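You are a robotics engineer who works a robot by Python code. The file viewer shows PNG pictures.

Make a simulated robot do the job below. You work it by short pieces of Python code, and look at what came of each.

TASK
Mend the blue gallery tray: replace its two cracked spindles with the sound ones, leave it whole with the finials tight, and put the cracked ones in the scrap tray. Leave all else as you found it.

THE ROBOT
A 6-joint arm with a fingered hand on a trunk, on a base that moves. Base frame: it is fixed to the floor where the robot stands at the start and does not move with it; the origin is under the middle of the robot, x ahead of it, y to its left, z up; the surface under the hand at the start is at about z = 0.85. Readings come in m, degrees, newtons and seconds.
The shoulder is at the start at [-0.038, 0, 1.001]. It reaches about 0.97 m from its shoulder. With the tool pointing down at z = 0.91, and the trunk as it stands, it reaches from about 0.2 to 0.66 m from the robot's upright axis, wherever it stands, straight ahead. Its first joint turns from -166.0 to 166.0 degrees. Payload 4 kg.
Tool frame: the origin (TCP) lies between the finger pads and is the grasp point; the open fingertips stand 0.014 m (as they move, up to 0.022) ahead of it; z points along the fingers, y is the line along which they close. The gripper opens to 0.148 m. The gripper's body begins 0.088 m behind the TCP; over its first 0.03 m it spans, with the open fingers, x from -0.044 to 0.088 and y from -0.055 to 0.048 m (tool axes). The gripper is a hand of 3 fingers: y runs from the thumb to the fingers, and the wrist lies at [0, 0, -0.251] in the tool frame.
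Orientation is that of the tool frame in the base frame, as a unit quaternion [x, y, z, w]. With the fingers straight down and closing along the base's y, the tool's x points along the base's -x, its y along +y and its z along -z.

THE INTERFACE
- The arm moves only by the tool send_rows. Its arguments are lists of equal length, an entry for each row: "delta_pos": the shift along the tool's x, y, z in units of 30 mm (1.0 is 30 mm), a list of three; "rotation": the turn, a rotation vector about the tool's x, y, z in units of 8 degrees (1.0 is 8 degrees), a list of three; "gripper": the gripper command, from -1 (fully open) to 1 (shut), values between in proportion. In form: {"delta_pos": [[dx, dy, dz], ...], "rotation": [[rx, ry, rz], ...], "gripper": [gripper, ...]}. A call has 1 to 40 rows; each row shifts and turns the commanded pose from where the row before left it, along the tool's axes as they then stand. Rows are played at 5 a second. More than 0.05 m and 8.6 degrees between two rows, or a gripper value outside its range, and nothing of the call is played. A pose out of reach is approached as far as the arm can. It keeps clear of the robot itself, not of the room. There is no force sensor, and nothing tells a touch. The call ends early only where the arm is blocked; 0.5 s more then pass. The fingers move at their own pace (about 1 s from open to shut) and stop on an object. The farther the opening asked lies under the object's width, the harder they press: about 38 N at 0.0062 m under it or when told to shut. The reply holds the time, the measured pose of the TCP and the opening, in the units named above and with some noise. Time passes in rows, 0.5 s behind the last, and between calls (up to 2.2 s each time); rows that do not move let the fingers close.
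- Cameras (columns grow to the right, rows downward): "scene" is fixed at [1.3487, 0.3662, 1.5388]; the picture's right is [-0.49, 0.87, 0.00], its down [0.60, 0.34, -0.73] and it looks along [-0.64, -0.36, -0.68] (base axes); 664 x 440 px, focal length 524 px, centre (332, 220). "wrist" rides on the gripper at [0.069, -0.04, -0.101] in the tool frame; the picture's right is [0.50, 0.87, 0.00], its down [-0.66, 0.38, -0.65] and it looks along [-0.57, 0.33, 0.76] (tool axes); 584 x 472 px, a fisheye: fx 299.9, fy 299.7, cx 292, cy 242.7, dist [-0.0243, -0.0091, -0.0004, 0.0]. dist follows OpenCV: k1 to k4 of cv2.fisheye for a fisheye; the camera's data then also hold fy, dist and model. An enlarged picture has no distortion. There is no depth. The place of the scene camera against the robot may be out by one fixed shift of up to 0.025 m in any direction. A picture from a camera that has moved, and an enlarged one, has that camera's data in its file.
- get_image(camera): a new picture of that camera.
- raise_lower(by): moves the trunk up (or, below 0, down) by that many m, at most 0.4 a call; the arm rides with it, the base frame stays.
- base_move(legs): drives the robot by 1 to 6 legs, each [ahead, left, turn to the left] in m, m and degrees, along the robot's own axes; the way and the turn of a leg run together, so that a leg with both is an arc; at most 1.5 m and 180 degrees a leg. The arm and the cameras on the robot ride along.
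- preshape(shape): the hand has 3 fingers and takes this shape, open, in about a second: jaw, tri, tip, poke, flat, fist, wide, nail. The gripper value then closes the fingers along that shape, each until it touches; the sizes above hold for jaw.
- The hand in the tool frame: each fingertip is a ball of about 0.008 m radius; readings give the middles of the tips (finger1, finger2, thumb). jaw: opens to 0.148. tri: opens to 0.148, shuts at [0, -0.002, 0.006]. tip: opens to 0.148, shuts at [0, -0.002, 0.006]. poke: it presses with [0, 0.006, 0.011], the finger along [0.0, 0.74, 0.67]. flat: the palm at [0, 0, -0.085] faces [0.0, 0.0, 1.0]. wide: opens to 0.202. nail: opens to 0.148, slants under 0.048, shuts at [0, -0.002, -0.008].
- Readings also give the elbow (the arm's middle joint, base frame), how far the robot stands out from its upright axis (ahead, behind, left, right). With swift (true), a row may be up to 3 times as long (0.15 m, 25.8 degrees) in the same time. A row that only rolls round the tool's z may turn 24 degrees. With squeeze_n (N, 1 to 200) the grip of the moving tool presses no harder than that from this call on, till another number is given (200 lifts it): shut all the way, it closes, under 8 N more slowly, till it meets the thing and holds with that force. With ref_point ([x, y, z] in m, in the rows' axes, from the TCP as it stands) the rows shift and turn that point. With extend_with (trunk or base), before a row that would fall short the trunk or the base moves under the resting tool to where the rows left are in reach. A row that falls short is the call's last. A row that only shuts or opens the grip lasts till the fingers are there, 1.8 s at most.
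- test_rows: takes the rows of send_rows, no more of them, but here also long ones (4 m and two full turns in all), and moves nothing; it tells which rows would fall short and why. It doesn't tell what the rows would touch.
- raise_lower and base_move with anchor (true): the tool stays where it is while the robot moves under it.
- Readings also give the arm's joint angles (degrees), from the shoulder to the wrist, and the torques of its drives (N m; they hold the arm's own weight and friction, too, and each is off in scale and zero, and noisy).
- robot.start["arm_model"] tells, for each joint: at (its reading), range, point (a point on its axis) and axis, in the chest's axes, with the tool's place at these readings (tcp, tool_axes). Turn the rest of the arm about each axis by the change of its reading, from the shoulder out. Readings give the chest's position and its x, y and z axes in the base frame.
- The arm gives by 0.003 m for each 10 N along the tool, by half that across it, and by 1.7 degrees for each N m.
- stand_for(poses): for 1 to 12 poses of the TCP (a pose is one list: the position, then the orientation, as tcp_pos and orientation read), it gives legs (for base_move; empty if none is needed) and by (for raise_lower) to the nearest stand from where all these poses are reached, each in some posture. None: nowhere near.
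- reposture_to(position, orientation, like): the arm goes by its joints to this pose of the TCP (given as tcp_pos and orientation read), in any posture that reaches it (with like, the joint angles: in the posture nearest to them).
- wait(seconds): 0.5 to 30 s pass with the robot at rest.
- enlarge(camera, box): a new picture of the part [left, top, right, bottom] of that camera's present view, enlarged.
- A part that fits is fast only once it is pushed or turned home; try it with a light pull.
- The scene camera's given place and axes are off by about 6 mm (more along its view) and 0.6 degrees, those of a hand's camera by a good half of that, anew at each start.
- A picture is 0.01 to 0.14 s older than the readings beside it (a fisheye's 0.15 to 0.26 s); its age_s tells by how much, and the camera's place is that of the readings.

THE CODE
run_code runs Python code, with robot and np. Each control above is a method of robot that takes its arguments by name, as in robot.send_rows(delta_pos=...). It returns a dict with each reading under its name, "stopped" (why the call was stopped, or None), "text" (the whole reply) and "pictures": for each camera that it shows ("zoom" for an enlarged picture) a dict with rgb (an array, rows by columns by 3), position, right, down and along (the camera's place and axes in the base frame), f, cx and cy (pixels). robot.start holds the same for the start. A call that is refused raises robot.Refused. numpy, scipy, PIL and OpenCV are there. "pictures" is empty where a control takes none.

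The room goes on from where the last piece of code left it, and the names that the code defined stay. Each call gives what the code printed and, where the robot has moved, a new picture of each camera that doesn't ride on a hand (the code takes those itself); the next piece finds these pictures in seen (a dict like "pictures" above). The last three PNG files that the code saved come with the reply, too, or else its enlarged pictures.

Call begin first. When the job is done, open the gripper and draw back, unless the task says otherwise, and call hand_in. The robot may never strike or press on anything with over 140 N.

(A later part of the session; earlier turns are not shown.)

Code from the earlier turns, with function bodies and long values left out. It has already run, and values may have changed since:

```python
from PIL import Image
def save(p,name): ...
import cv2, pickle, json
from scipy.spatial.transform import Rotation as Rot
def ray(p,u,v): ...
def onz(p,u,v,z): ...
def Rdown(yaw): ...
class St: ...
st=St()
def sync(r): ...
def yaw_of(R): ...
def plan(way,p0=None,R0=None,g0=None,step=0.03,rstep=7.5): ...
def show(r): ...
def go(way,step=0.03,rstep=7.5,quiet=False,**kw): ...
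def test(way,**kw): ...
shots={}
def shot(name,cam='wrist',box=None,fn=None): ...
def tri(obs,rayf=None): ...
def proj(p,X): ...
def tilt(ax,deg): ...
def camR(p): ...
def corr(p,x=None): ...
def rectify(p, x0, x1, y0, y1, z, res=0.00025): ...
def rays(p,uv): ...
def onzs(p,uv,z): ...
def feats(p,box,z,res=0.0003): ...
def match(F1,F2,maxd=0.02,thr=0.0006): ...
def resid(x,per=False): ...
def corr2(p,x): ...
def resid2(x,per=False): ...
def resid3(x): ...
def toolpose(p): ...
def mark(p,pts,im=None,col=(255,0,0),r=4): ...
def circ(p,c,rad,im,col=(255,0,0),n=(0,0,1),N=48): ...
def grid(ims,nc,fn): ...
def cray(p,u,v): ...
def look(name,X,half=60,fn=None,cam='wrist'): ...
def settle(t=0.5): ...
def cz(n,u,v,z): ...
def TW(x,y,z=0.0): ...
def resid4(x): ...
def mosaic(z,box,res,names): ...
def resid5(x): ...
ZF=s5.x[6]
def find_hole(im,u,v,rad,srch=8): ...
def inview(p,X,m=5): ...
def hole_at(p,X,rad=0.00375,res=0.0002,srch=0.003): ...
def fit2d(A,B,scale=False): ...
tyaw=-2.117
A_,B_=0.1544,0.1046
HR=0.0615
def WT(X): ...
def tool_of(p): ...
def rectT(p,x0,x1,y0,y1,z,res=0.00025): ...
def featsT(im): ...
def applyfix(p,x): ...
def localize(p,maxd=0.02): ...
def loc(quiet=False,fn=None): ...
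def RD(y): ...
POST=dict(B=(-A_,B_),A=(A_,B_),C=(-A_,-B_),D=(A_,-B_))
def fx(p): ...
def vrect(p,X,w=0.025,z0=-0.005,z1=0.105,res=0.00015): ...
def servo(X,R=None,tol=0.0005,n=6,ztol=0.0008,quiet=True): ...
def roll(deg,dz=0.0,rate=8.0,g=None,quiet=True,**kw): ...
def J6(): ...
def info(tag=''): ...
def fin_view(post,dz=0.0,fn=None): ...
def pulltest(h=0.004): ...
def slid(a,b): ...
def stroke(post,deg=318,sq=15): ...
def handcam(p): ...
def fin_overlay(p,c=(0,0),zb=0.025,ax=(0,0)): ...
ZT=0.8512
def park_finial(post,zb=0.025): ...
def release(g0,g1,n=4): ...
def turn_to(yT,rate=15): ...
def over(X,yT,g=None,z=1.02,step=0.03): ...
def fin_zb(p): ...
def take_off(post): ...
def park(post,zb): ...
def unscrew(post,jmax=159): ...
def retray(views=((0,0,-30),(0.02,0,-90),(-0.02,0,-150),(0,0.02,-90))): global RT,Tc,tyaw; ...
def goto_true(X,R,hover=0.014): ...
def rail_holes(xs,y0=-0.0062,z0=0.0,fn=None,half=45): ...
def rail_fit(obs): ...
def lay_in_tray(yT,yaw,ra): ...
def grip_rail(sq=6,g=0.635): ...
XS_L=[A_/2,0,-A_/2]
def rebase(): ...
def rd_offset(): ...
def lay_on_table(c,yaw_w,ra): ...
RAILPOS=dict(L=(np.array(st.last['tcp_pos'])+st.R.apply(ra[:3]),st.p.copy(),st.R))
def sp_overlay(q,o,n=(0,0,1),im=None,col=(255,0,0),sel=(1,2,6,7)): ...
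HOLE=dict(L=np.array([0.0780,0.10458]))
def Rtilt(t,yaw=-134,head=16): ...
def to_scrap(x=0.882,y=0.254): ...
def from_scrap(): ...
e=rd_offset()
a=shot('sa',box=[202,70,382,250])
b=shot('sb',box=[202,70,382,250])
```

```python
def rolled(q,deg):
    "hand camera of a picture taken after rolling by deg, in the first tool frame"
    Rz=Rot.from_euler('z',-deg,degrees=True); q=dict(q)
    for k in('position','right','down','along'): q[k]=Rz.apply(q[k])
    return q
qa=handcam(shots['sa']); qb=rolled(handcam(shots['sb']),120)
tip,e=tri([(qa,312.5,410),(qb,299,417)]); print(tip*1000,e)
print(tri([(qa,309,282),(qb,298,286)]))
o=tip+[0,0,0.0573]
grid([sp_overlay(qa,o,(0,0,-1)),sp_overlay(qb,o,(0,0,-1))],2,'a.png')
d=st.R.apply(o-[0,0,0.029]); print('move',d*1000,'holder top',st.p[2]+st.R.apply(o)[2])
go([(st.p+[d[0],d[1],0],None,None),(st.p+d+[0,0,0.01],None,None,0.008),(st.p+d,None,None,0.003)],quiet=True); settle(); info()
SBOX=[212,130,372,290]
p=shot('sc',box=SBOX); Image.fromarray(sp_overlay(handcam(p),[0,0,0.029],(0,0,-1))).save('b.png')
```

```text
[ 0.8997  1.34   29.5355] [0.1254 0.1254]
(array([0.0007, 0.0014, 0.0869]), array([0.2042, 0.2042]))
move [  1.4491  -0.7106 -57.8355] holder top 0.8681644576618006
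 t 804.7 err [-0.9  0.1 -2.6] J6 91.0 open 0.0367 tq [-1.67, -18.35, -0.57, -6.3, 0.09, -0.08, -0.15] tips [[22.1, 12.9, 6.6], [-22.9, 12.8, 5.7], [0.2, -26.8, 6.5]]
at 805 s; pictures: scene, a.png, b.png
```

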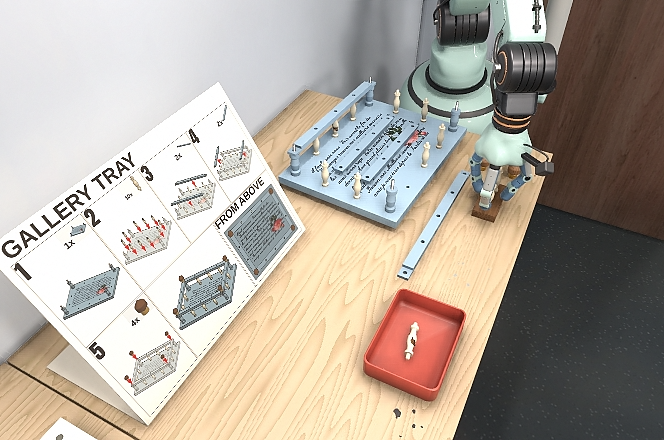

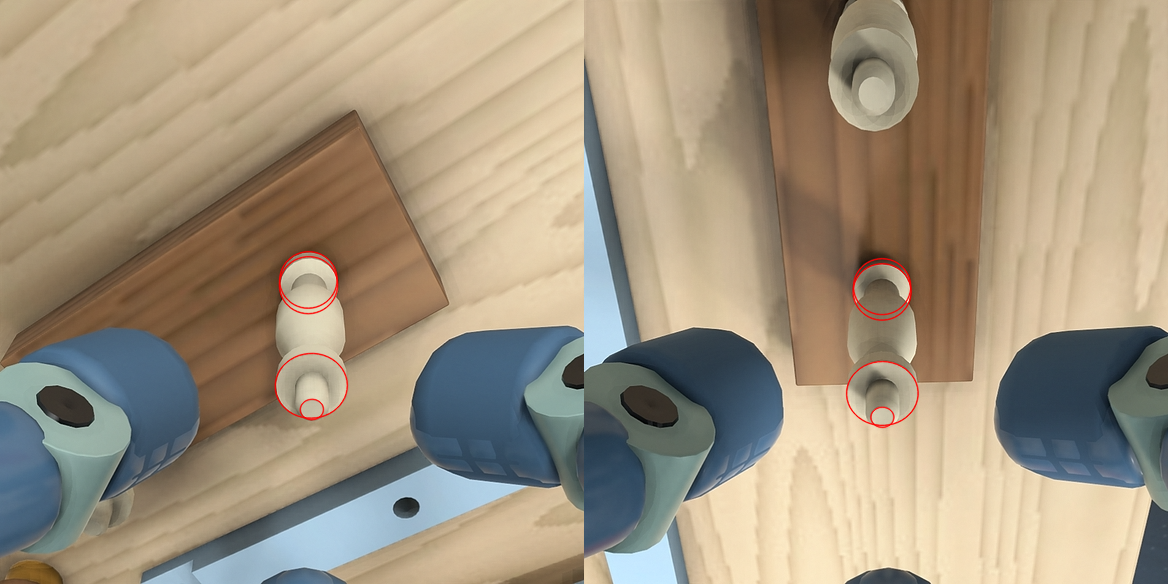

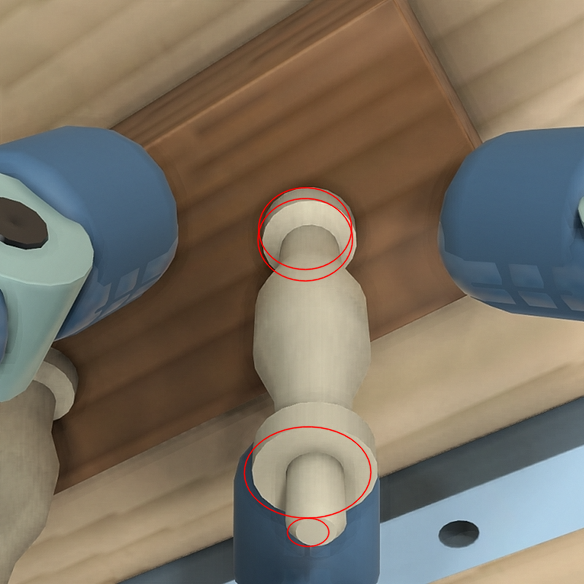

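```python
go([(None,None,0.65),(None,None,0.72),(None,None,0.78)],squeeze_n=4,quiet=True); settle(); info()
a=shot('sc',box=SBOX)
go([(None,None,1)],squeeze_n=4,quiet=True); settle(1.0); info()
b=shot('sc',box=SBOX)
go([(st.p+[0,0,0.012],None,None,0.0015),(st.p+[0,0,0.03],None,None,0.005)],quiet=True); settle(); info()
c=shot('sc',box=SBOX)
grid([sp_overlay(handcam(p),[0,0,0.029],(0,0,-1)) for p in (a,b,c)],3,'a.png')
shot('s',cam='scene',box=[450,150,540,210],fn='b.png')
```

```text
t 806.9 err [-0.9  0.2 -2.5] J6 91.0 open 0.0172 tq [-1.52, -17.94, -0.54, -6.3, 0.06, -0.14, -0.13] tips [[13.7, 7.4, 6.3], [-13.6, 7.8, 5.5], [-0.6, -16.4, 5.2]]
 t 808.7 err [-0.9  0.2 -2.5] J6 91.0 open 0.0117 tq [-1.59, -18.18, -0.72, -6.54, 0.01, -0.13, -0.09] tips [[11.3, 6.0, 5.3], [-11.9, 5.6, 6.1], [0.9, -12.5, 5.2]]
 t 811.9 err [-0.4  0.  -1.4] J6 90.8 open 0.0121 tq [-1.4, -17.6, -0.67, -6.71, 0.05, -0.05, -0.09] tips [[12.3, 4.2, 6.0], [-11.9, 5.6, 6.1], [-0.2, -14.3, 6.2]]
at 812 s; pictures: scene, a.png, b.png
```

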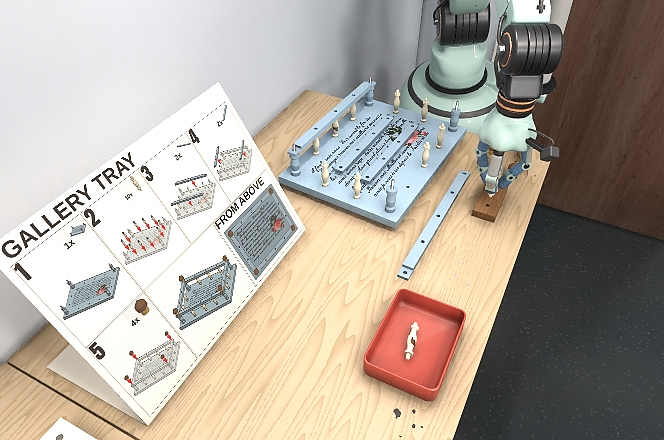

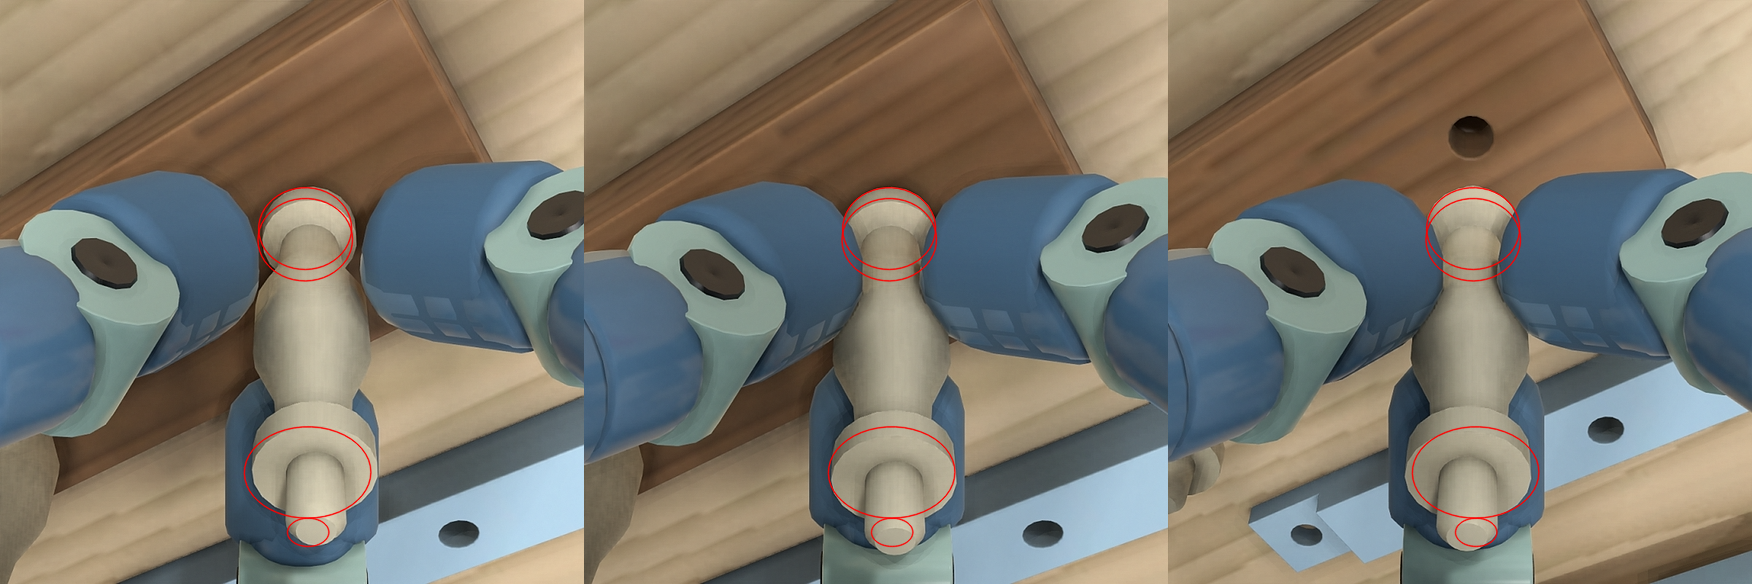

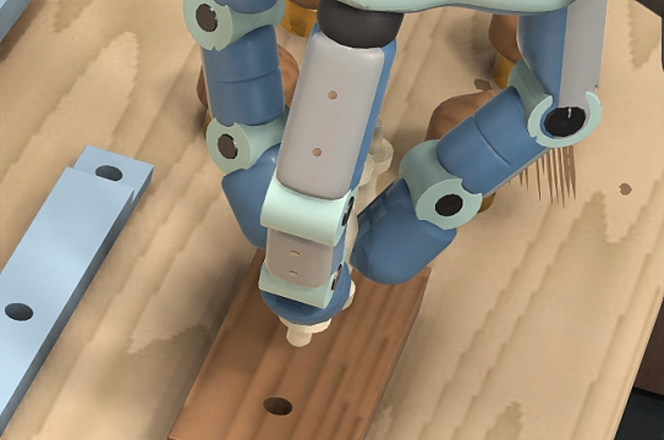

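```python
def spindle_over(key,yaw,off=(0,0)):
    H=HOLE[key]; X=TW(H[0],H[1],0.055)
    over(X,yaw,z=1.0,step=0.02); goto_true(X,RD(yaw),hover=0.01); settle(); loc()
    p=fx(look('x',TW(H[0],H[1],0),half=50)); Xh,sc_,rr_=hole_at(p,TW(H[0],H[1],0),rad=0.0034); print('hole',WT(Xh)*1000,sc_,rr_)
    im=p['rgb'].copy(); circ(p,Xh,rr_,im)
    if sc_>0.6: HOLE[key]=WT(Xh)[:2]
    H=HOLE[key]; X=TW(H[0],H[1],0.040)-RD(yaw).apply([off[0],off[1],0])
    go([(X+(st.p-st.tp),None,None,0.004)],quiet=True); servo(X,RD(yaw),tol=0.0004,n=8)
    c=shot('sc',box=SBOX); im2=sp_overlay(handcam(c),[0,0,0.029],(0,0,-1)); circ(fx(c),TW(H[0],H[1],0),0.0034,im2,(0,255,0))
    grid([im,im2],2,'a.png'); return X
Xs=spindle_over('L',-180)
shot('s',cam='scene',box=[380,155,440,195],fn='b.png')
```

```text
loc n 254 rms 0.08 fix mm [-0.86 -1.61  1.1 ] deg [ 0.   -0.   -0.02] tray xyz mm [ 76.22 103.89 119.74] yaw 180.10
loc n 142 rms 0.08 fix mm [-0.57 -1.75  1.17] deg [-0.03  0.    0.11] tray xyz mm [ 78.88 105.05  55.95] yaw 180.11
hole [ 77.9995 104.5825   0.    ] 0.8493948578834534 0.003365486533772385
servo 0 left mm [-0.05  0.14  0.31] deg [-0.26 -0.08 -0.08] fix [ 0.3 -0.8  0.2] 0.04
at 821 s; pictures: scene, a.png, b.png
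```

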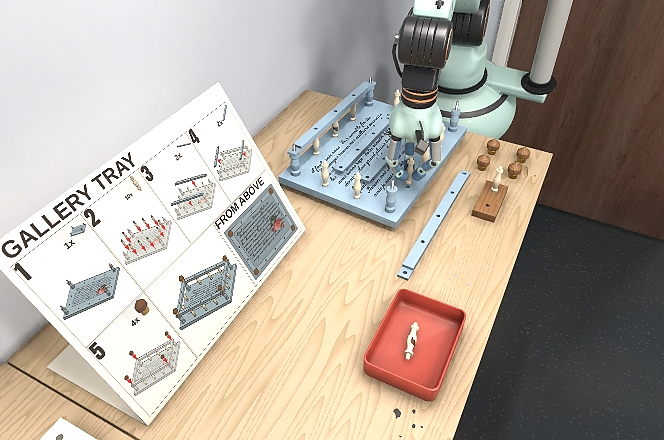

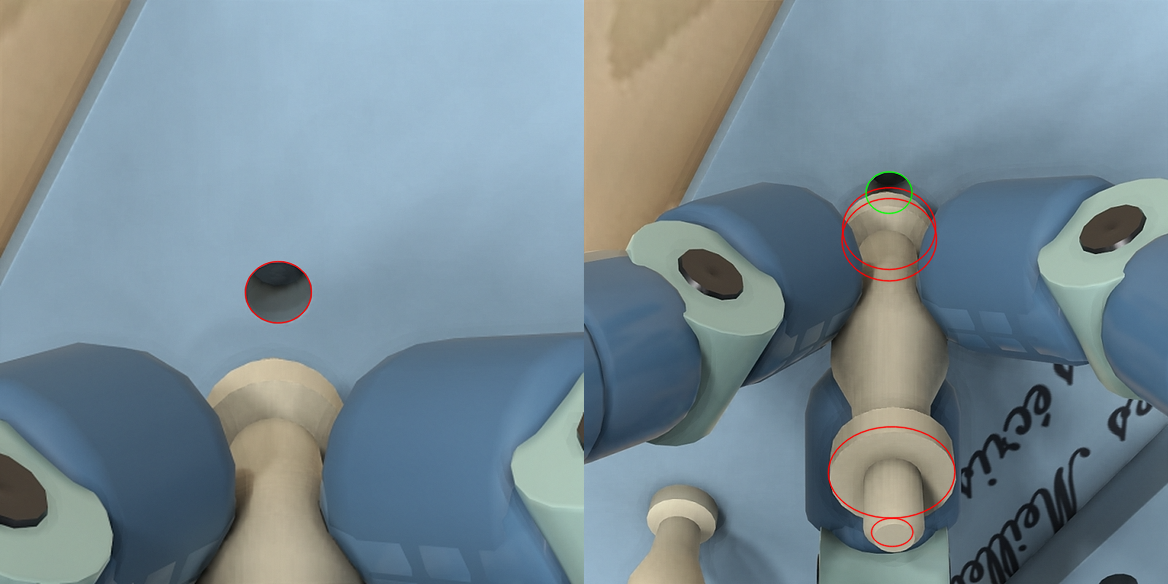

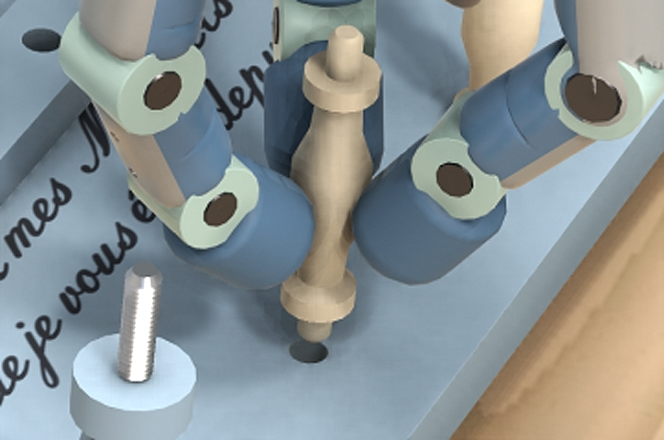

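```python
go([(st.p+[0,0,-0.006],None,None,0.001)],quiet=True); settle(); loc(); info(); a=shot('sc',box=SBOX)
s1=shot('s',cam='scene',box=[380,155,440,195])
grid([sp_overlay(handcam(a),[0,0,0.029],(0,0,-1))],1,'a.png'); save(s1,'b.png')
```

```text
loc n 132 rms 0.08 fix mm [-0.93 -1.52  1.02] deg [0.   0.01 0.18] tray xyz mm [ 77.91 104.48  33.84] yaw 180.12
 t 823.1 err [ 0.6  0.4 -1.4] J6 103.3 open 0.0123 tq [-0.58, -17.62, -0.65, -6.36, 0.12, -0.08, -0.12] tips [[10.9, 6.3, 5.9], [-12.4, 5.8, 5.9], [0.7, -13.0, 5.3]]
at 823 s; pictures: scene, a.png, b.png
```

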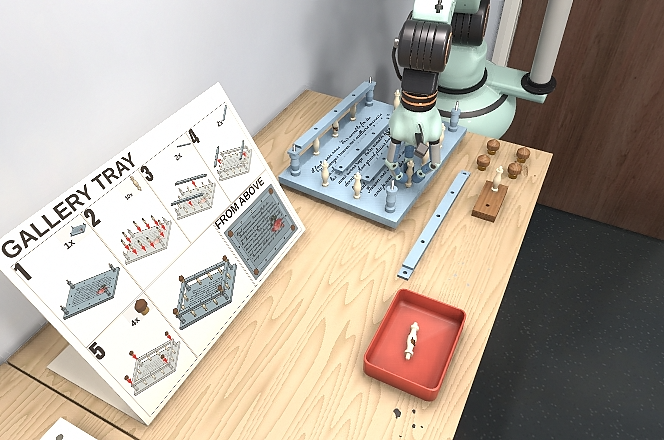

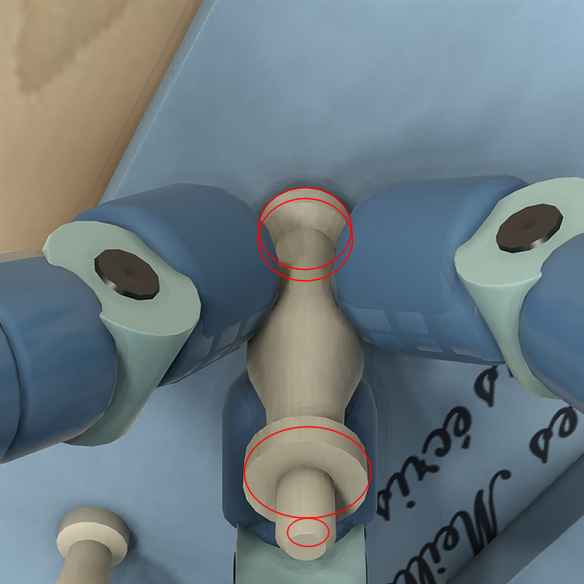

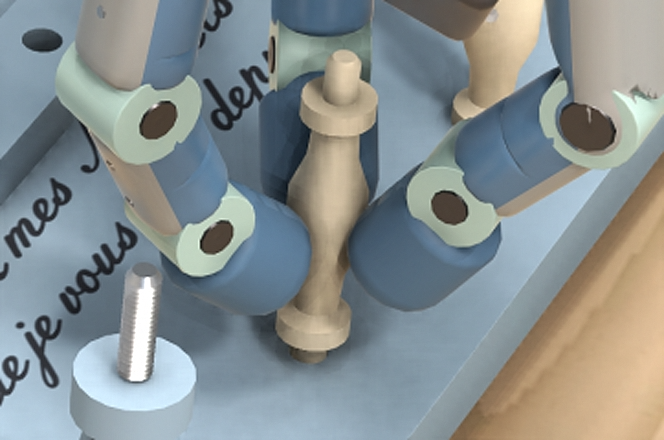

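```python
go([(st.p+[0,0,-0.0062],None,None,0.001)],quiet=True); settle(); loc(); info(); a=shot('sc',box=SBOX)
s1=shot('s',cam='scene',box=[380,155,440,195])
release(0.8,0.55,4); settle(); loc(); b=shot('sc',box=SBOX)
s2=shot('s',cam='scene',box=[380,155,440,195])
grid([sp_overlay(fx(p),TW(*HOLE['L'],0)) for p in (a,b)],2,'a.png'); grid([s1['rgb'],s2['rgb']],2,'b.png')
```

```text
loc n 107 rms 0.10 fix mm [-0.41 -1.14  0.76] deg [ 0.   -0.02 -0.06] tray xyz mm [ 77.99 104.39  27.83] yaw 180.09
 t 825.3 err [-1.   0.2 -1.3] J6 103.3 open 0.0124 tq [-0.6, -16.63, -0.28, -5.25, 0.01, 0.01, -0.16] tips [[10.8, 6.6, 4.9], [-11.9, 6.6, 5.4], [0.7, -13.0, 5.3]]
loc n 113 rms 0.11 fix mm [-1.4  -1.36  0.48] deg [-0.04 -0.02 -0.02] tray xyz mm [ 78.07 104.36  27.38] yaw 180.07
at 827 s; pictures: scene, a.png, b.png
```

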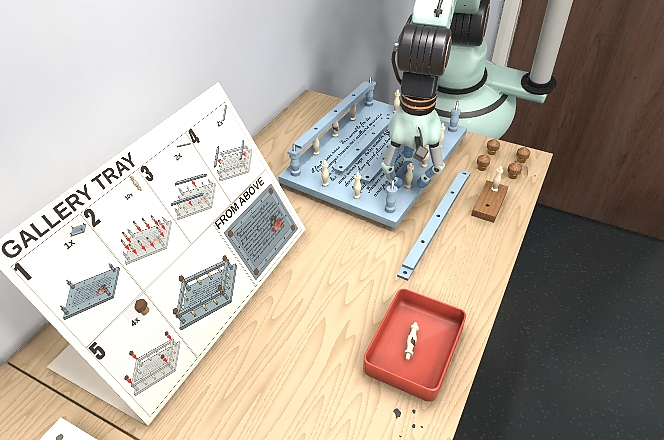

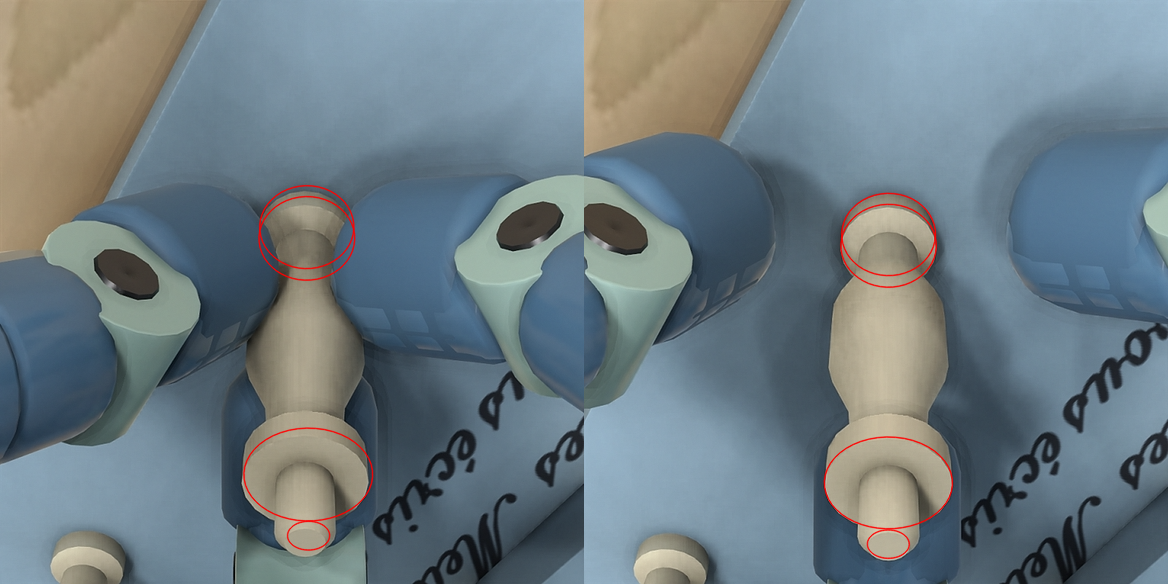

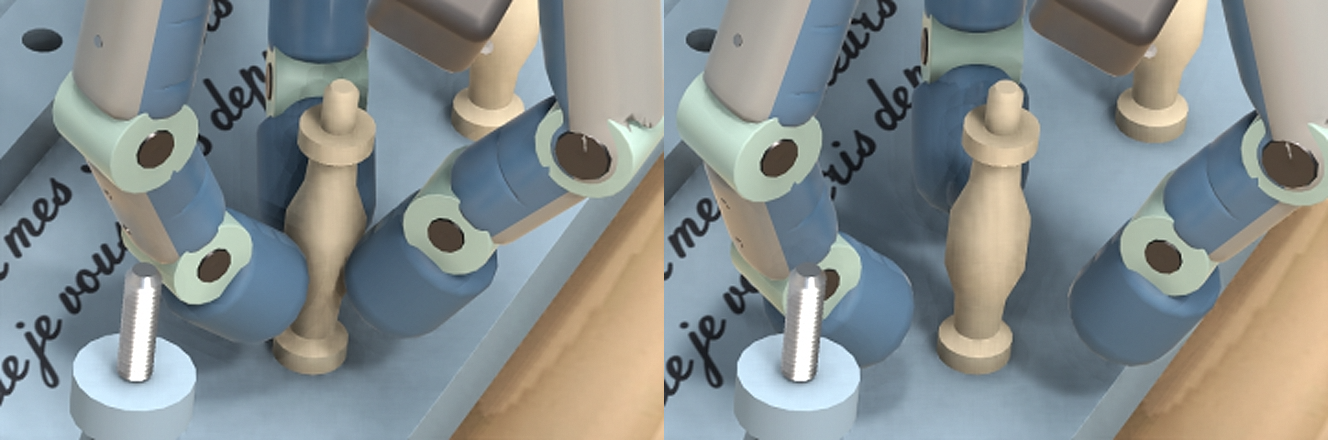

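```python
go([(st.p+[0,0,0.05],None,None,0.008),([st.p[0],st.p[1],1.0],None,None,0.02)],quiet=True)
def tile(p,x,y,z,h=0.008,res=0.00005,rad=0.002,txt=''):
    im=rectT(p,x-h,x+h,y-h,y+h,z,res); n=im.shape[0]; c=n//2
    cv2.circle(im,(c*16-8,c*16-8),int(rad/res*16),(255,0,0),1,cv2.LINE_AA,4)
    for k in range(-7,8):
        u=c+int(k*0.001/res); L=12 if k==0 else 5
        cv2.line(im,(u,0),(u,L),(255,0,0),1); cv2.line(im,(0,u),(L,u),(255,0,0),1)
    cv2.putText(im,txt,(10,n-10),0,0.5,(255,255,0),1,cv2.LINE_AA); return im
def above(x,y,yaw,z=0.115,back=0.012):
    h=np.radians(30+yaw); X=TW(x+(0.075-back)*np.cos(h),y+(0.075-back)*np.sin(h),z)
    over(X,yaw,0.0,z=X[2]); settle(); loc()
TOPS={}
tiles=[]
for name,(x,y),z,yaw in [('A',POST['A'],0.0705,-176),('L+',(A_/2,B_),0.0573,-140),('L0',(0,B_),0.0573,-120),('L-',(-A_/2,B_),0.0573,-100),('B',POST['B'],0.0705,-65),('C',POST['C'],0.0705,4),('D',POST['D'],0.0705,-200)]:
    above(x,y,yaw); p=fx(look('t_'+name,TW(x,y,z),half=40)); TOPS[name]=p; tiles.append(tile(p,x,y,z,txt=name))
grid(tiles,4,'a.png')
```

```text
loc n 412 rms 0.09 fix mm [-0.86 -1.48 -0.36] deg [-0.03  0.    0.09] tray xyz mm [100.6   69.27 113.42] yaw -175.98
loc n 298 rms 0.08 fix mm [-0.58 -0.46 -1.03] deg [-0.01  0.01  0.03] tray xyz mm [ 54.9   44.84 112.95] yaw -140.08
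loc n 272 rms 0.08 fix mm [-0.17 -0.25  0.02] deg [-0.01  0.01  0.08] tray xyz mm [ -0.79  41.16 113.43] yaw -119.90
loc n 382 rms 0.09 fix mm [ 0.48 -0.2   1.03] deg [ 0.   -0.01  0.02] tray xyz mm [-56.22  44.72 112.8 ] yaw -99.91
loc n 396 rms 0.10 fix mm [ 0.23 -0.39  0.21] deg [0.02 0.01 0.07] tray xyz mm [-103.05   68.07  112.96] yaw -64.89
loc n 334 rms 0.10 fix mm [-1.34 -2.31 -0.59] deg [-0.02  0.01  0.06] tray xyz mm [-101.73  -69.2   113.61] yaw 4.14
loc n 273 rms 0.10 fix mm [-0.9   0.28  0.95] deg [-0.01  0.    0.05] tray xyz mm [  91.87 -114.34  113.67] yaw 160.08
at 851 s; pictures: scene, a.png
```

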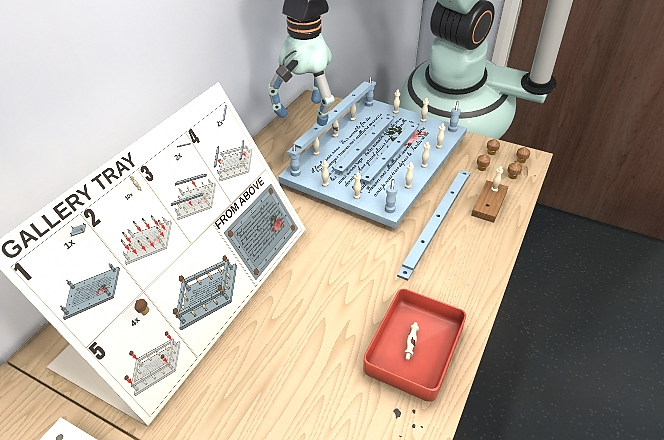

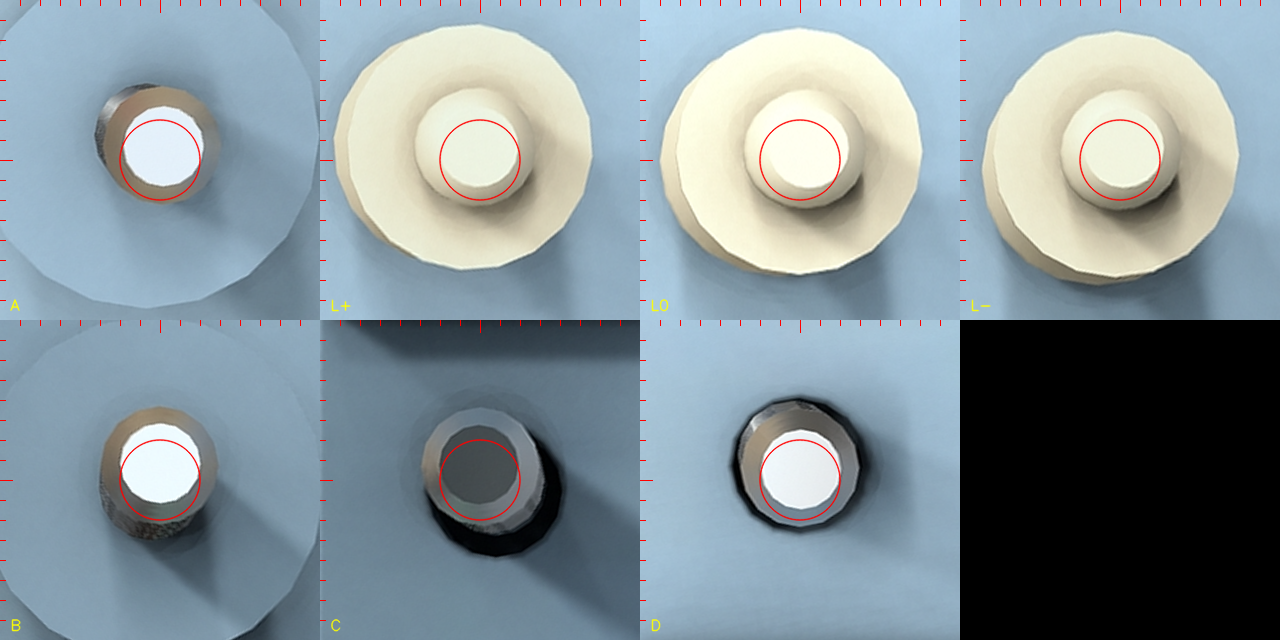

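```python
C0=np.array([0.00068,-0.00005])
POST={k:(v[0]+C0[0],v[1]+C0[1]) for k,v in dict(B=(-A_,B_),A=(A_,B_),C=(-A_,-B_),D=(A_,-B_)).items()}
def center_on_rail(XS,ztop,z0,y0=-0.0066,n=3):
    "bring the lying rail to (0,y0,ztop) in the tool frame"
    for i in range(n):
        settle(); obs=rail_holes(XS,y0=y0,z0=z0); 
        if len(obs)<3: raise RuntimeError('holes not found')
        a=rail_fit(obs); d=a[:3]-[0,y0,ztop]
        if np.hypot(d[0],d[1])<0.0007 and abs(d[2])<0.0006 and abs(a[3])<0.005: break
        if i==n-1: break
        Rn=st.R*Rot.from_euler('z',a[3] if abs(a[3])>0.004 else 0)
        go([(st.p+st.R.apply(d*(1 if np.linalg.norm(d)>0.002 else 0.8)),Rn,None,0.002)],quiet=True); z0=ztop
    return a
rebase(); c,pc,Rc=RAILPOS['L']
over(pc,-180-tyaw,0.3,z=1.0); go([([pc[0],pc[1]+0.0,0.90],None,None,0.015),([pc[0],pc[1],0.875],None,None,0.005)],quiet=True); settle()
z0=st.last['tcp_pos'][2]-ZT-0.012
a=center_on_rail(XS_L,0.008,z0); a=center_on_rail(XS_L,0.003,0.008); info()
grip_rail(); obs=rail_holes(XS_L,z0=0.003); ra=rail_fit(obs)
go([(st.p+[0,0,0.008],None,None,0.001),(st.p+[0,0,0.02],None,None,0.004)],quiet=True); settle(); info()
obs=rail_holes(XS_L,z0=0.003); ra=rail_fit(obs)
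shot('r1',box=[132,10,452,330],fn='a.png'); shot('s',cam='scene',box=[380,170,500,290],fn='b.png')
```

```text
hole 0.0772 [77.67 -7.8  12.4 ] score 0.94 r 3.71
  hole 0 [ 1.23 -7.92 12.4 ] score 0.78 r 3.69
  hole -0.0772 [-75.21  -7.97  12.4 ] score 0.81 r 3.65
rail in hand: centre mm [ 0.64 -7.62 13.42] yaw 0.06 pitch -0.03 res [-0.02  0.01  0.02 -0.03  0.    0.01]
  hole 0.0772 [76.69 -7.14  8.  ] score 0.95 r 3.72
  hole 0 [-0.07 -7.2   8.  ] score 0.78 r 3.71
  hole -0.0772 [-76.81  -7.31   8.  ] score 0.82 r 3.66
rail in hand: centre mm [-0.42 -7.05  8.57] yaw 0.06 pitch -0.02 res [-0.01 -0.01  0.01  0.02  0.   -0.01]
  hole 0.0772 [76.68 -7.16  8.  ] score 0.95 r 3.71
  hole 0 [-0.03 -7.2   8.  ] score 0.77 r 3.70
  hole -0.0772 [-76.76  -7.33   8.  ] score 0.80 r 3.67
rail in hand: centre mm [-0.42 -7.04  8.64] yaw 0.07 pitch 0.00 res [-0.01 -0.01  0.01  0.03  0.   -0.01]
  hole 0.0772 [77.31 -6.53  3.  ] score 0.95 r 3.71
  hole 0 [ 0.67 -6.58  3.  ] score 0.78 r 3.69
  hole -0.0772 [-76.02  -6.62   3.  ] score 0.81 r 3.66
rail in hand: centre mm [ 0.23 -6.35  3.71] yaw 0.04 pitch 0.02 res [-0.  0.  0. -0.  0.  0.]
  hole 0.0772 [76.71 -6.2   3.  ] score 0.95 r 3.71
  hole 0 [-0.01 -6.28  3.  ] score 0.78 r 3.69
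  hole -0.0772 [-76.76  -6.27   3.  ] score 0.82 r 3.67
rail in hand: centre mm [-0.39 -6.06  3.59] yaw 0.03 pitch 0.01 res [-0.    0.01  0.   -0.03  0.    0.01]
 t 863.5 err [-0.8 -0.4  0.9] J6 108.8 open 0.0512 tq [-1.69, -17.99, -0.32, -4.94, 0.2, -0.42, -0.1] tips [[28.8, 17.7, 6.3], [-30.0, 16.5, 5.3], [0.0, -33.9, 5.5]]
grip t 865.2 err [-0.   0.7  0.3] J6 108.6 open 0.033 tq [-0.66, -19.11, -0.57, -5.83, -0.11, -0.05, -0.09] tips [[17.4, 10.3, 2.6], [-17.2, 10.2, 3.9], [0.3, -22.2, 4.4]]
grip t 866.7 err [-0.   0.5  0.5] J6 108.6 open 0.0323 tq [-0.84, -19.54, -0.5, -5.7, 0.01, -0.09, -0.04] tips [[17.0, 9.7, 4.3], [-17.2, 10.2, 3.9], [0.3, -22.2, 4.4]]
  hole 0.0772 [76.66 -6.01  3.  ] score 0.96 r 3.76
  hole 0 [-1.12 -5.95  3.  ] score 0.72 r 3.76
  hole -0.0772 [-78.92  -6.     3.  ] score 0.82 r 3.72
rail in hand: centre mm [-0.65 -6.22  2.26] yaw -0.00 pitch 0.01 res [-0.   -0.02  0.    0.04  0.   -0.02]
 t 869.8 err [ 0.2 -1.2 -0.4] J6 108.5 open 0.0279 tq [-1.19, -20.4, -0.65, -6.68, 0.06, -0.07, -0.13] tips [[15.4, 11.0, 4.0], [-15.5, 11.3, 4.4], [-0.6, -22.1, 6.1]]
  hole 0.0772 [76.44 -5.87  3.  ] score 0.96 r 3.71
  hole 0 [-0.49 -5.82  3.  ] score 0.74 r 3.75
  hole -0.0772 [-77.99  -5.9    3.  ] score 0.83 r 3.72
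rail in hand: centre mm [-0.66 -5.78  3.26] yaw 0.10 pitch 0.26 res [-0.   -0.02  0.    0.05  0.   -0.02]
at 870 s; pictures: scene, a.png, b.png
```

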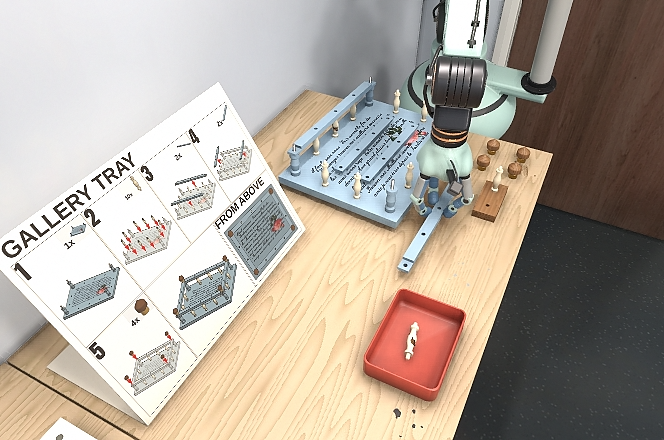

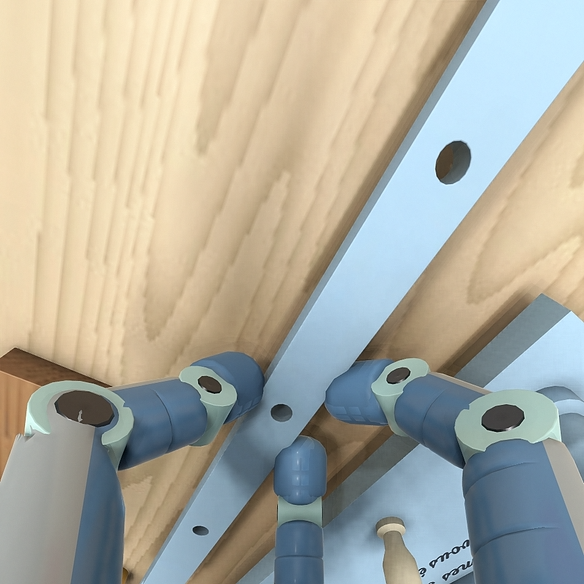

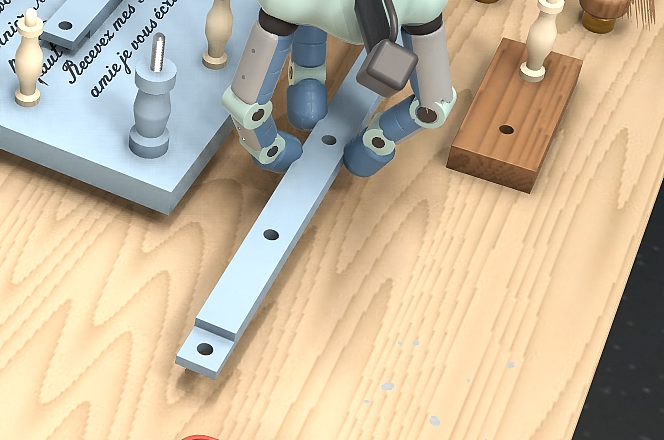

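```python
def rail_roll(ra,x=0.05,fn=None):
    p0=handcam(shot('_f')); yc=ra[1]+x*np.sin(ra[3]); zc=ra[2]+x*np.sin(ra[4])
    u,v=proj(p0,[x,yc,zc])[0]; q=handcam(shot('_h',box=[u-60,max(v-60,0),u+60,max(v-60,0)+120]))
    res=0.00005; im=rectify(q,x-0.004,x+0.004,yc-0.016,yc+0.014,zc,res)
    pr=cv2.GaussianBlur(im.astype(np.float32).mean(0)[None],(0,0),1.2)[0]; g=np.linalg.norm(np.gradient(pr,axis=0),axis=1); ys=0.014-res*(np.arange(len(g))+.5)
    from scipy.signal import find_peaks
    pk,_=find_peaks(g,height=1.2,distance=8); print('edges mm',[(round(ys[k]*1000,2),round(float(g[k]),1)) for k in pk])
    out=[]
    for r_ in (-8,-4,0,4,8):
        a=np.radians(r_); f=lambda dy,dz: np.array([x,yc+dy*np.cos(a)-dz*np.sin(a),zc+dy*np.sin(a)+dz*np.cos(a)])
        out.append((r_,[round((onzs(q,proj(q,f(dy,dz)),zc)[0,1]-yc)*1000,2) for dy,dz in ((0.01,0),(-0.01,0),(-0.01,0.012))]))
    print(out)
    if fn: Image.fromarray(im).save(fn)
rail_roll(ra,fn='a.png')
```

```text
edges mm [(np.float64(9.98), 24.3), (np.float64(-9.93), 25.2), (np.float64(-11.92), 24.6), (np.float64(-12.58), 3.4), (np.float64(-13.08), 3.4), (np.float64(-14.98), 4.1)]
[(-8, [np.float64(10.5), np.float64(-10.2), np.float64(-11.01)]), (-4, [np.float64(10.27), np.float64(-10.13), np.float64(-11.7)]), (0, [np.float64(10.0), np.float64(-10.0), np.float64(-12.34)]), (4, [np.float64(9.68), np.float64(-9.82), np.float64(-12.95)]), (8, [np.float64(9.32), np.float64(-9.59), np.float64(-13.5)])]
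at 870 s; pictures: a.png
```

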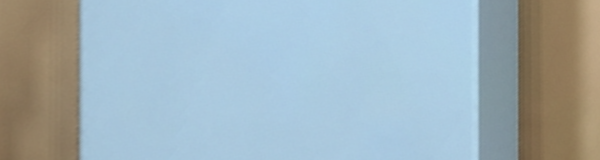

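```python
from scipy.signal import find_peaks
def rail_roll(ra,x=0.05):
    p0=handcam(shot('_f')); yc=ra[1]+x*np.sin(ra[3]); zc=ra[2]+x*np.sin(ra[4])
    u,v=proj(p0,[x,yc,zc])[0]; q=handcam(shot('_h',box=[u-60,max(v-60,0),u+60,max(v-60,0)+120]))
    res=0.00005; im=rectify(q,x-0.005,x+0.005,yc-0.016,yc+0.014,zc,res)
    pr=cv2.GaussianBlur(np.median(im.astype(np.float32),0)[None],(0,0),1.2)[0]; g=np.linalg.norm(np.gradient(pr,axis=0),axis=1); ys=0.014-res*(np.arange(len(g))+.5)
    pk,_=find_peaks(g,height=2,distance=8); E=[(round(float(ys[k]*1000),2),round(float(g[k]),1)) for k in pk]
    top=[e for e in E if abs(e[0]+10)<0.5]; bot=[e for e in E if -14.2<e[0]<-10.6]
    if not top or not bot: print('roll: edges',E); return None
    w=max(top,key=lambda e:e[1])[0]-max(bot,key=lambda e:e[1])[0]; rs=np.arange(-10,11,2.); ws=[]
    for r_ in rs:
        a=np.radians(r_); f=lambda dy,dz: np.array([x,yc+dy*np.cos(a)-dz*np.sin(a),zc+dy*np.sin(a)+dz*np.cos(a)])
        yy=[onzs(q,proj(q,f(dy,dz)),zc)[0,1] for dy,dz in ((-0.01,0),(-0.01,0.012))]; ws.append((yy[0]-yy[1])*1000)
    r_=float(np.interp(w,ws,rs)); print('roll %.1f'%r_,E); return np.radians(r_)
def servo2(X,R,tol=0.00045,ytol=0.13,n=10):
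    for i in range(n):
        settle()
        if loc(quiet=True) is None: raise RuntimeError('no loc')
        e=np.array(X)-st.tp; er=(R*st.tR.inv()).as_rotvec(); ed=np.degrees(er)
        ok=np.hypot(*e[:2])<tol and abs(e[2])<0.001 and abs(ed[2])<ytol and np.abs(ed[:2]).max()<0.35
        if ok or i==n-1: break
        if np.linalg.norm(e)>0.015: raise RuntimeError('big servo error')
        k=1.0 if np.linalg.norm(e)>0.002 else 0.7
        dr=er*np.where(np.abs(ed)>[0.3,0.3,ytol*0.8],0.8,0)
        go([(st.p+k*e,Rot.from_rotvec(dr)*st.R,None,0.004)],quiet=True)
    print('servo',i,ok,'left mm',(e*1000).round(2),'deg',ed.round(2)); return ok
def rail_target(c,yaw,ra,rr,zbot):
    "TCP pose that puts the rail's underside centre at tray (c,zbot), level and along yaw"
    R=RD(yaw)*Rot.from_euler('z',-ra[3])*Rot.from_euler('y',ra[4])
    b=np.array([ra[0],ra[1]-0.012*np.sin(rr),ra[2]+0.012])
    return TW(c[0],c[1],zbot)-R.apply(b),R
def rail_over(c,yaw,XS,z0,zb=0.0735):
    go([([st.p[0],st.p[1],ZF+0.125],None,None,0.008)],quiet=True)
    X=TW(c[0],c[1],0.125)-RD(yaw).apply([0,-0.006,0])
    go([(X,None,None,0.012)],quiet=True); turn_to(yaw,rate=5); go([(None,RD(yaw),None)],quiet=True); settle(); loc()
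    obs=rail_holes(XS,z0=z0); ra=rail_fit(obs); rr=rail_roll(ra) or 0.0
    X,R=rail_target(c,yaw,ra,rr,zb); off=st.p-st.tp
    go([(X+off+[0,0,0.006],(R*st.tR.inv())*st.R,None,0.008),(X+off,None,None,0.002)],quiet=True); settle()
    obs=rail_holes(XS,z0=ra[2]); ra=rail_fit(obs); X,R=rail_target(c,yaw,ra,rr,zb)
    servo2(X,R); return ra,rr
ra,rr=rail_over((C0[0],B_+C0[1]),-180,XS_L,0.003)
s1=shot('s',cam='scene',box=[365,160,425,200]); s2=shot('s',cam='scene',box=[425,85,485,125]); grid([s1['rgb'],s2['rgb']],2,'b.png')
shot('r1',box=[132,10,452,330],fn='a.png')
```

```text
loc n 284 rms 0.09 fix mm [-0.85 -1.58  0.49] deg [-0.02 -0.    0.11] tray xyz mm [  2.02  97.08 124.32] yaw 180.03
  hole 0.0772 [76.43 -6.22  3.  ] score 0.76 r 3.82
  hole 0 [-0.43 -5.88  3.  ] score 0.86 r 3.74
  hole -0.0772 [-77.95  -5.77   3.  ] score 0.86 r 3.71
rail in hand: centre mm [-0.65 -5.84  3.35] yaw -0.07 pitch 0.31 res [-0.   -0.04  0.    0.07  0.   -0.04]
roll: edges [(13.93, 6.6), (11.58, 12.8), (10.02, 22.5), (-9.88, 27.1)]
  hole 0.0772 [76.48 -6.11  3.35] score 0.77 r 3.83
  hole 0 [-0.66 -5.79  3.35] score 0.86 r 3.74
  hole -0.0772 [-78.42  -5.69   3.35] score 0.86 r 3.73
rail in hand: centre mm [-0.65 -5.86  3.34] yaw -0.07 pitch 0.28 res [-0.   -0.04  0.    0.07  0.   -0.04]
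servo 0 True left mm [-0.27  0.07 -0.93] deg [ 0.01  0.29 -0.09]
at 880 s; pictures: scene, b.png, a.png
```

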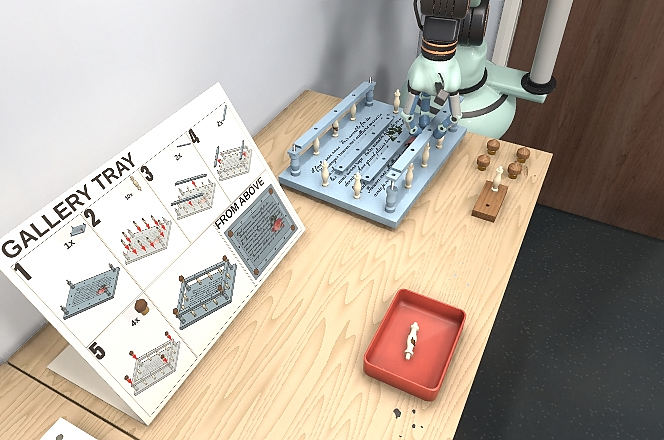

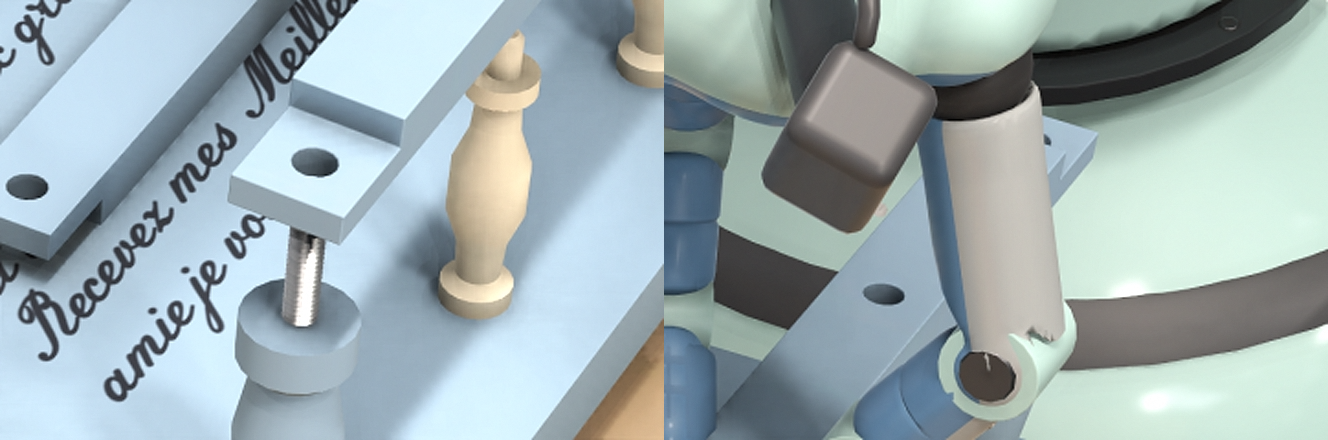

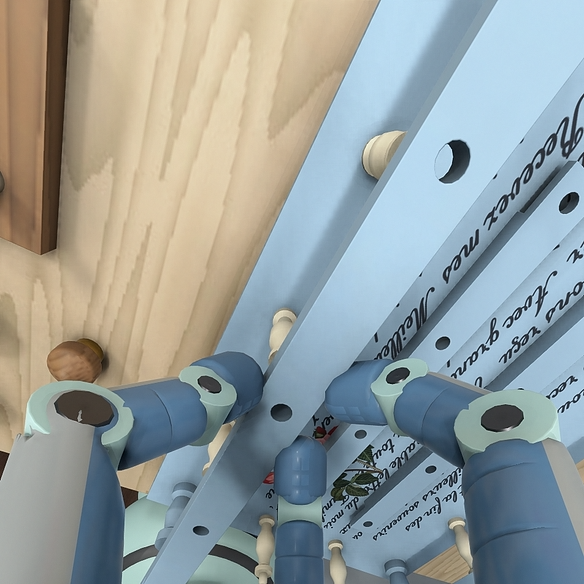

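```python
go([(st.p+[0,0.0003,-0.010],None,None,0.001)],quiet=True); settle(); loc(); info()
obs=rail_holes(XS_L,z0=ra[2]); ra2=rail_fit(obs)
s1=shot('s',cam='scene',box=[365,160,425,200]); s2=shot('s',cam='scene',box=[425,85,485,125]); grid([s1['rgb'],s2['rgb']],2,'b.png')
shot('r1',box=[152,270,312,430],fn='a.png')
```

```text
loc n 261 rms 0.09 fix mm [-0.39 -0.01 -0.39] deg [-0.01 -0.02  0.14] tray xyz mm [ 1.44 99.08 79.93] yaw 180.00
 t 883.0 err [ 2.  -0.4  0.1] J6 105.9 open 0.0275 tq [-0.59, -14.17, -0.6, -6.75, 0.1, -0.12, -0.12] tips [[15.4, 11.0, 4.0], [-15.5, 11.3, 4.4], [-0.6, -22.1, 6.1]]
  hole 0.0772 [76.51 -6.03  3.34] score 0.89 r 3.78
  hole 0 [-0.65 -5.79  3.34] score 0.84 r 3.74
  hole -0.0772 [-78.4   -5.7    3.34] score 0.84 r 3.72
rail in hand: centre mm [-0.63 -5.85  3.31] yaw -0.04 pitch 0.28 res [-0.   -0.02  0.    0.05  0.   -0.02]
at 883 s; pictures: scene, b.png, a.png
```

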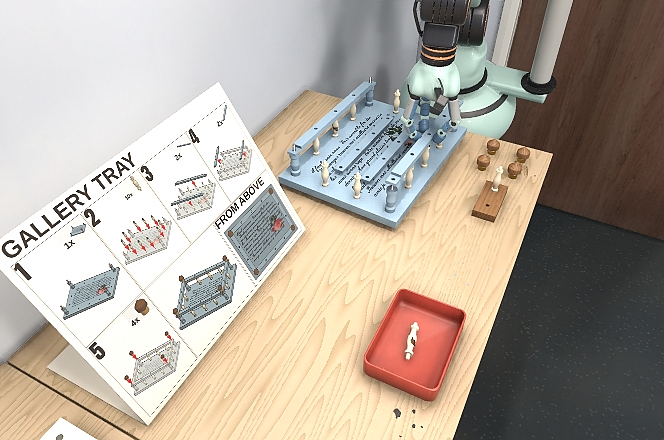

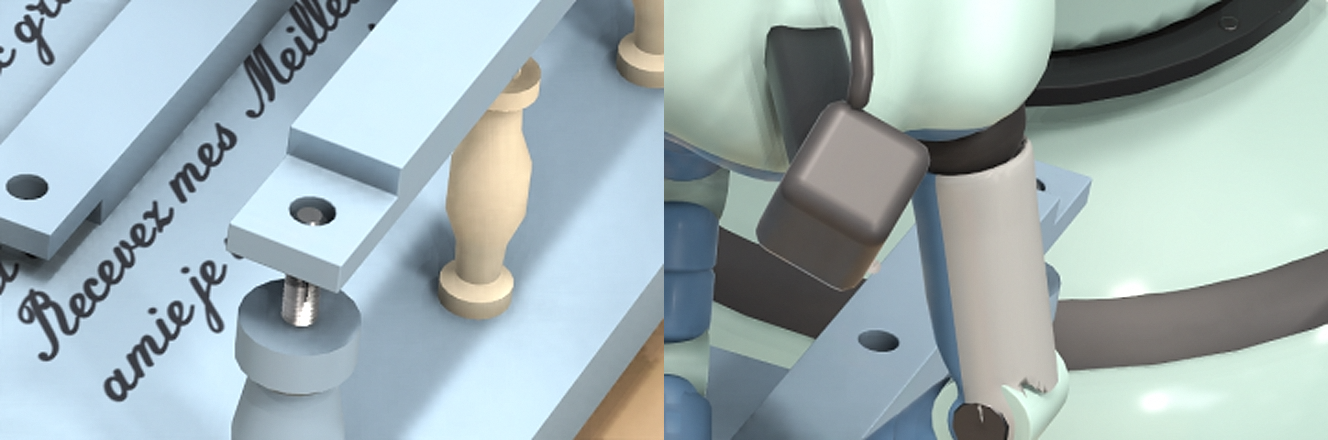

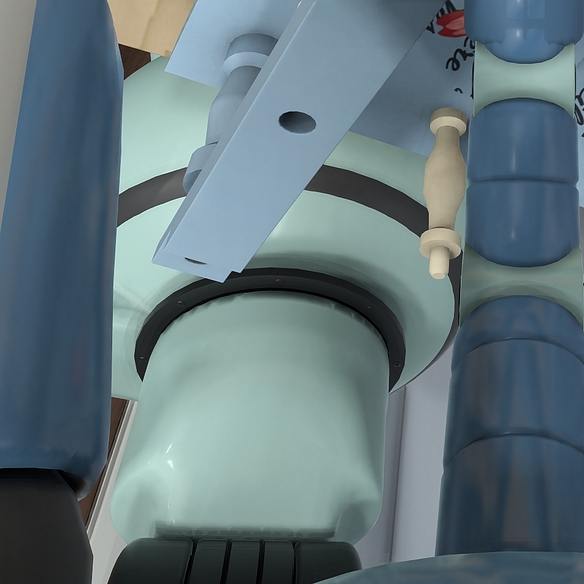

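```python
go([(st.p+[0,0,-0.011],None,None,0.001)],quiet=True); settle(); loc(); info()
obs=rail_holes(XS_L,z0=ra[2]); ra2=rail_fit(obs); print('rail top z',(WT(st.tp)[2]-ra2[2])*1000)
if abs(ra2[2]-ra[2])<0.001:
    go([(st.p+[0,0,-(WT(st.tp)[2]-ra2[2]-HR)-0.0012],None,None,0.001)],quiet=True); settle(); loc(); info()
    obs=rail_holes(XS_L,z0=ra[2],fn='a.png'); ra2=rail_fit(obs); print('rail top z',(WT(st.tp)[2]-ra2[2])*1000)
s1=shot('s',cam='scene',box=[365,160,425,200]); s2=shot('s',cam='scene',box=[425,95,485,135]); grid([s1['rgb'],s2['rgb']],2,'b.png')
```

```text
loc n 275 rms 0.09 fix mm [ 1.64 -1.91 -0.47] deg [-0.01 -0.04  0.02] tray xyz mm [ 1.59 99.   68.76] yaw 180.00
 t 886.0 err [ 2.1 -0.6 -1.2] J6 105.9 open 0.0275 tq [-0.81, -14.17, -0.94, -6.82, 0.07, -0.1, -0.09] tips [[15.4, 11.0, 4.0], [-15.5, 11.3, 4.4], [-0.6, -22.1, 6.1]]
  hole 0.0772 [76.49 -5.98  3.34] score 0.95 r 3.73
  hole 0 [-0.64 -5.79  3.34] score 0.85 r 3.75
  hole -0.0772 [-78.4   -5.7    3.34] score 0.82 r 3.72
rail in hand: centre mm [-0.65 -5.82  3.34] yaw -0.01 pitch 0.29 res [-0.   -0.02  0.    0.03  0.   -0.02]
rail top z 65.42192646904178
loc n 251 rms 0.08 fix mm [-0.14 -0.86  1.17] deg [0.02 0.   0.05] tray xyz mm [ 1.42 99.04 64.3 ] yaw 180.05
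 t 887.9 err [ 1.3 -1.   0.4] J6 105.8 open 0.0277 tq [-0.22, -12.93, -0.3, -5.71, 0.08, -0.1, -0.14] tips [[15.4, 11.0, 4.0], [-15.5, 11.3, 4.4], [0.4, -20.4, 6.2]]
  hole 0.0772 [76.51 -5.76  3.34] score 0.97 r 3.71
  hole 0 [-0.87 -5.46  3.34] score 0.79 r 3.78
  hole -0.0772 [-79.64  -5.21   3.34] score 0.85 r 3.76
rail in hand: centre mm [-0.62 -5.61  2.93] yaw 0.00 pitch 0.64 res [-0.   -0.01  0.    0.02 -0.   -0.01]
rail top z 61.367270721246406
at 888 s; pictures: scene, a.png, b.png
```

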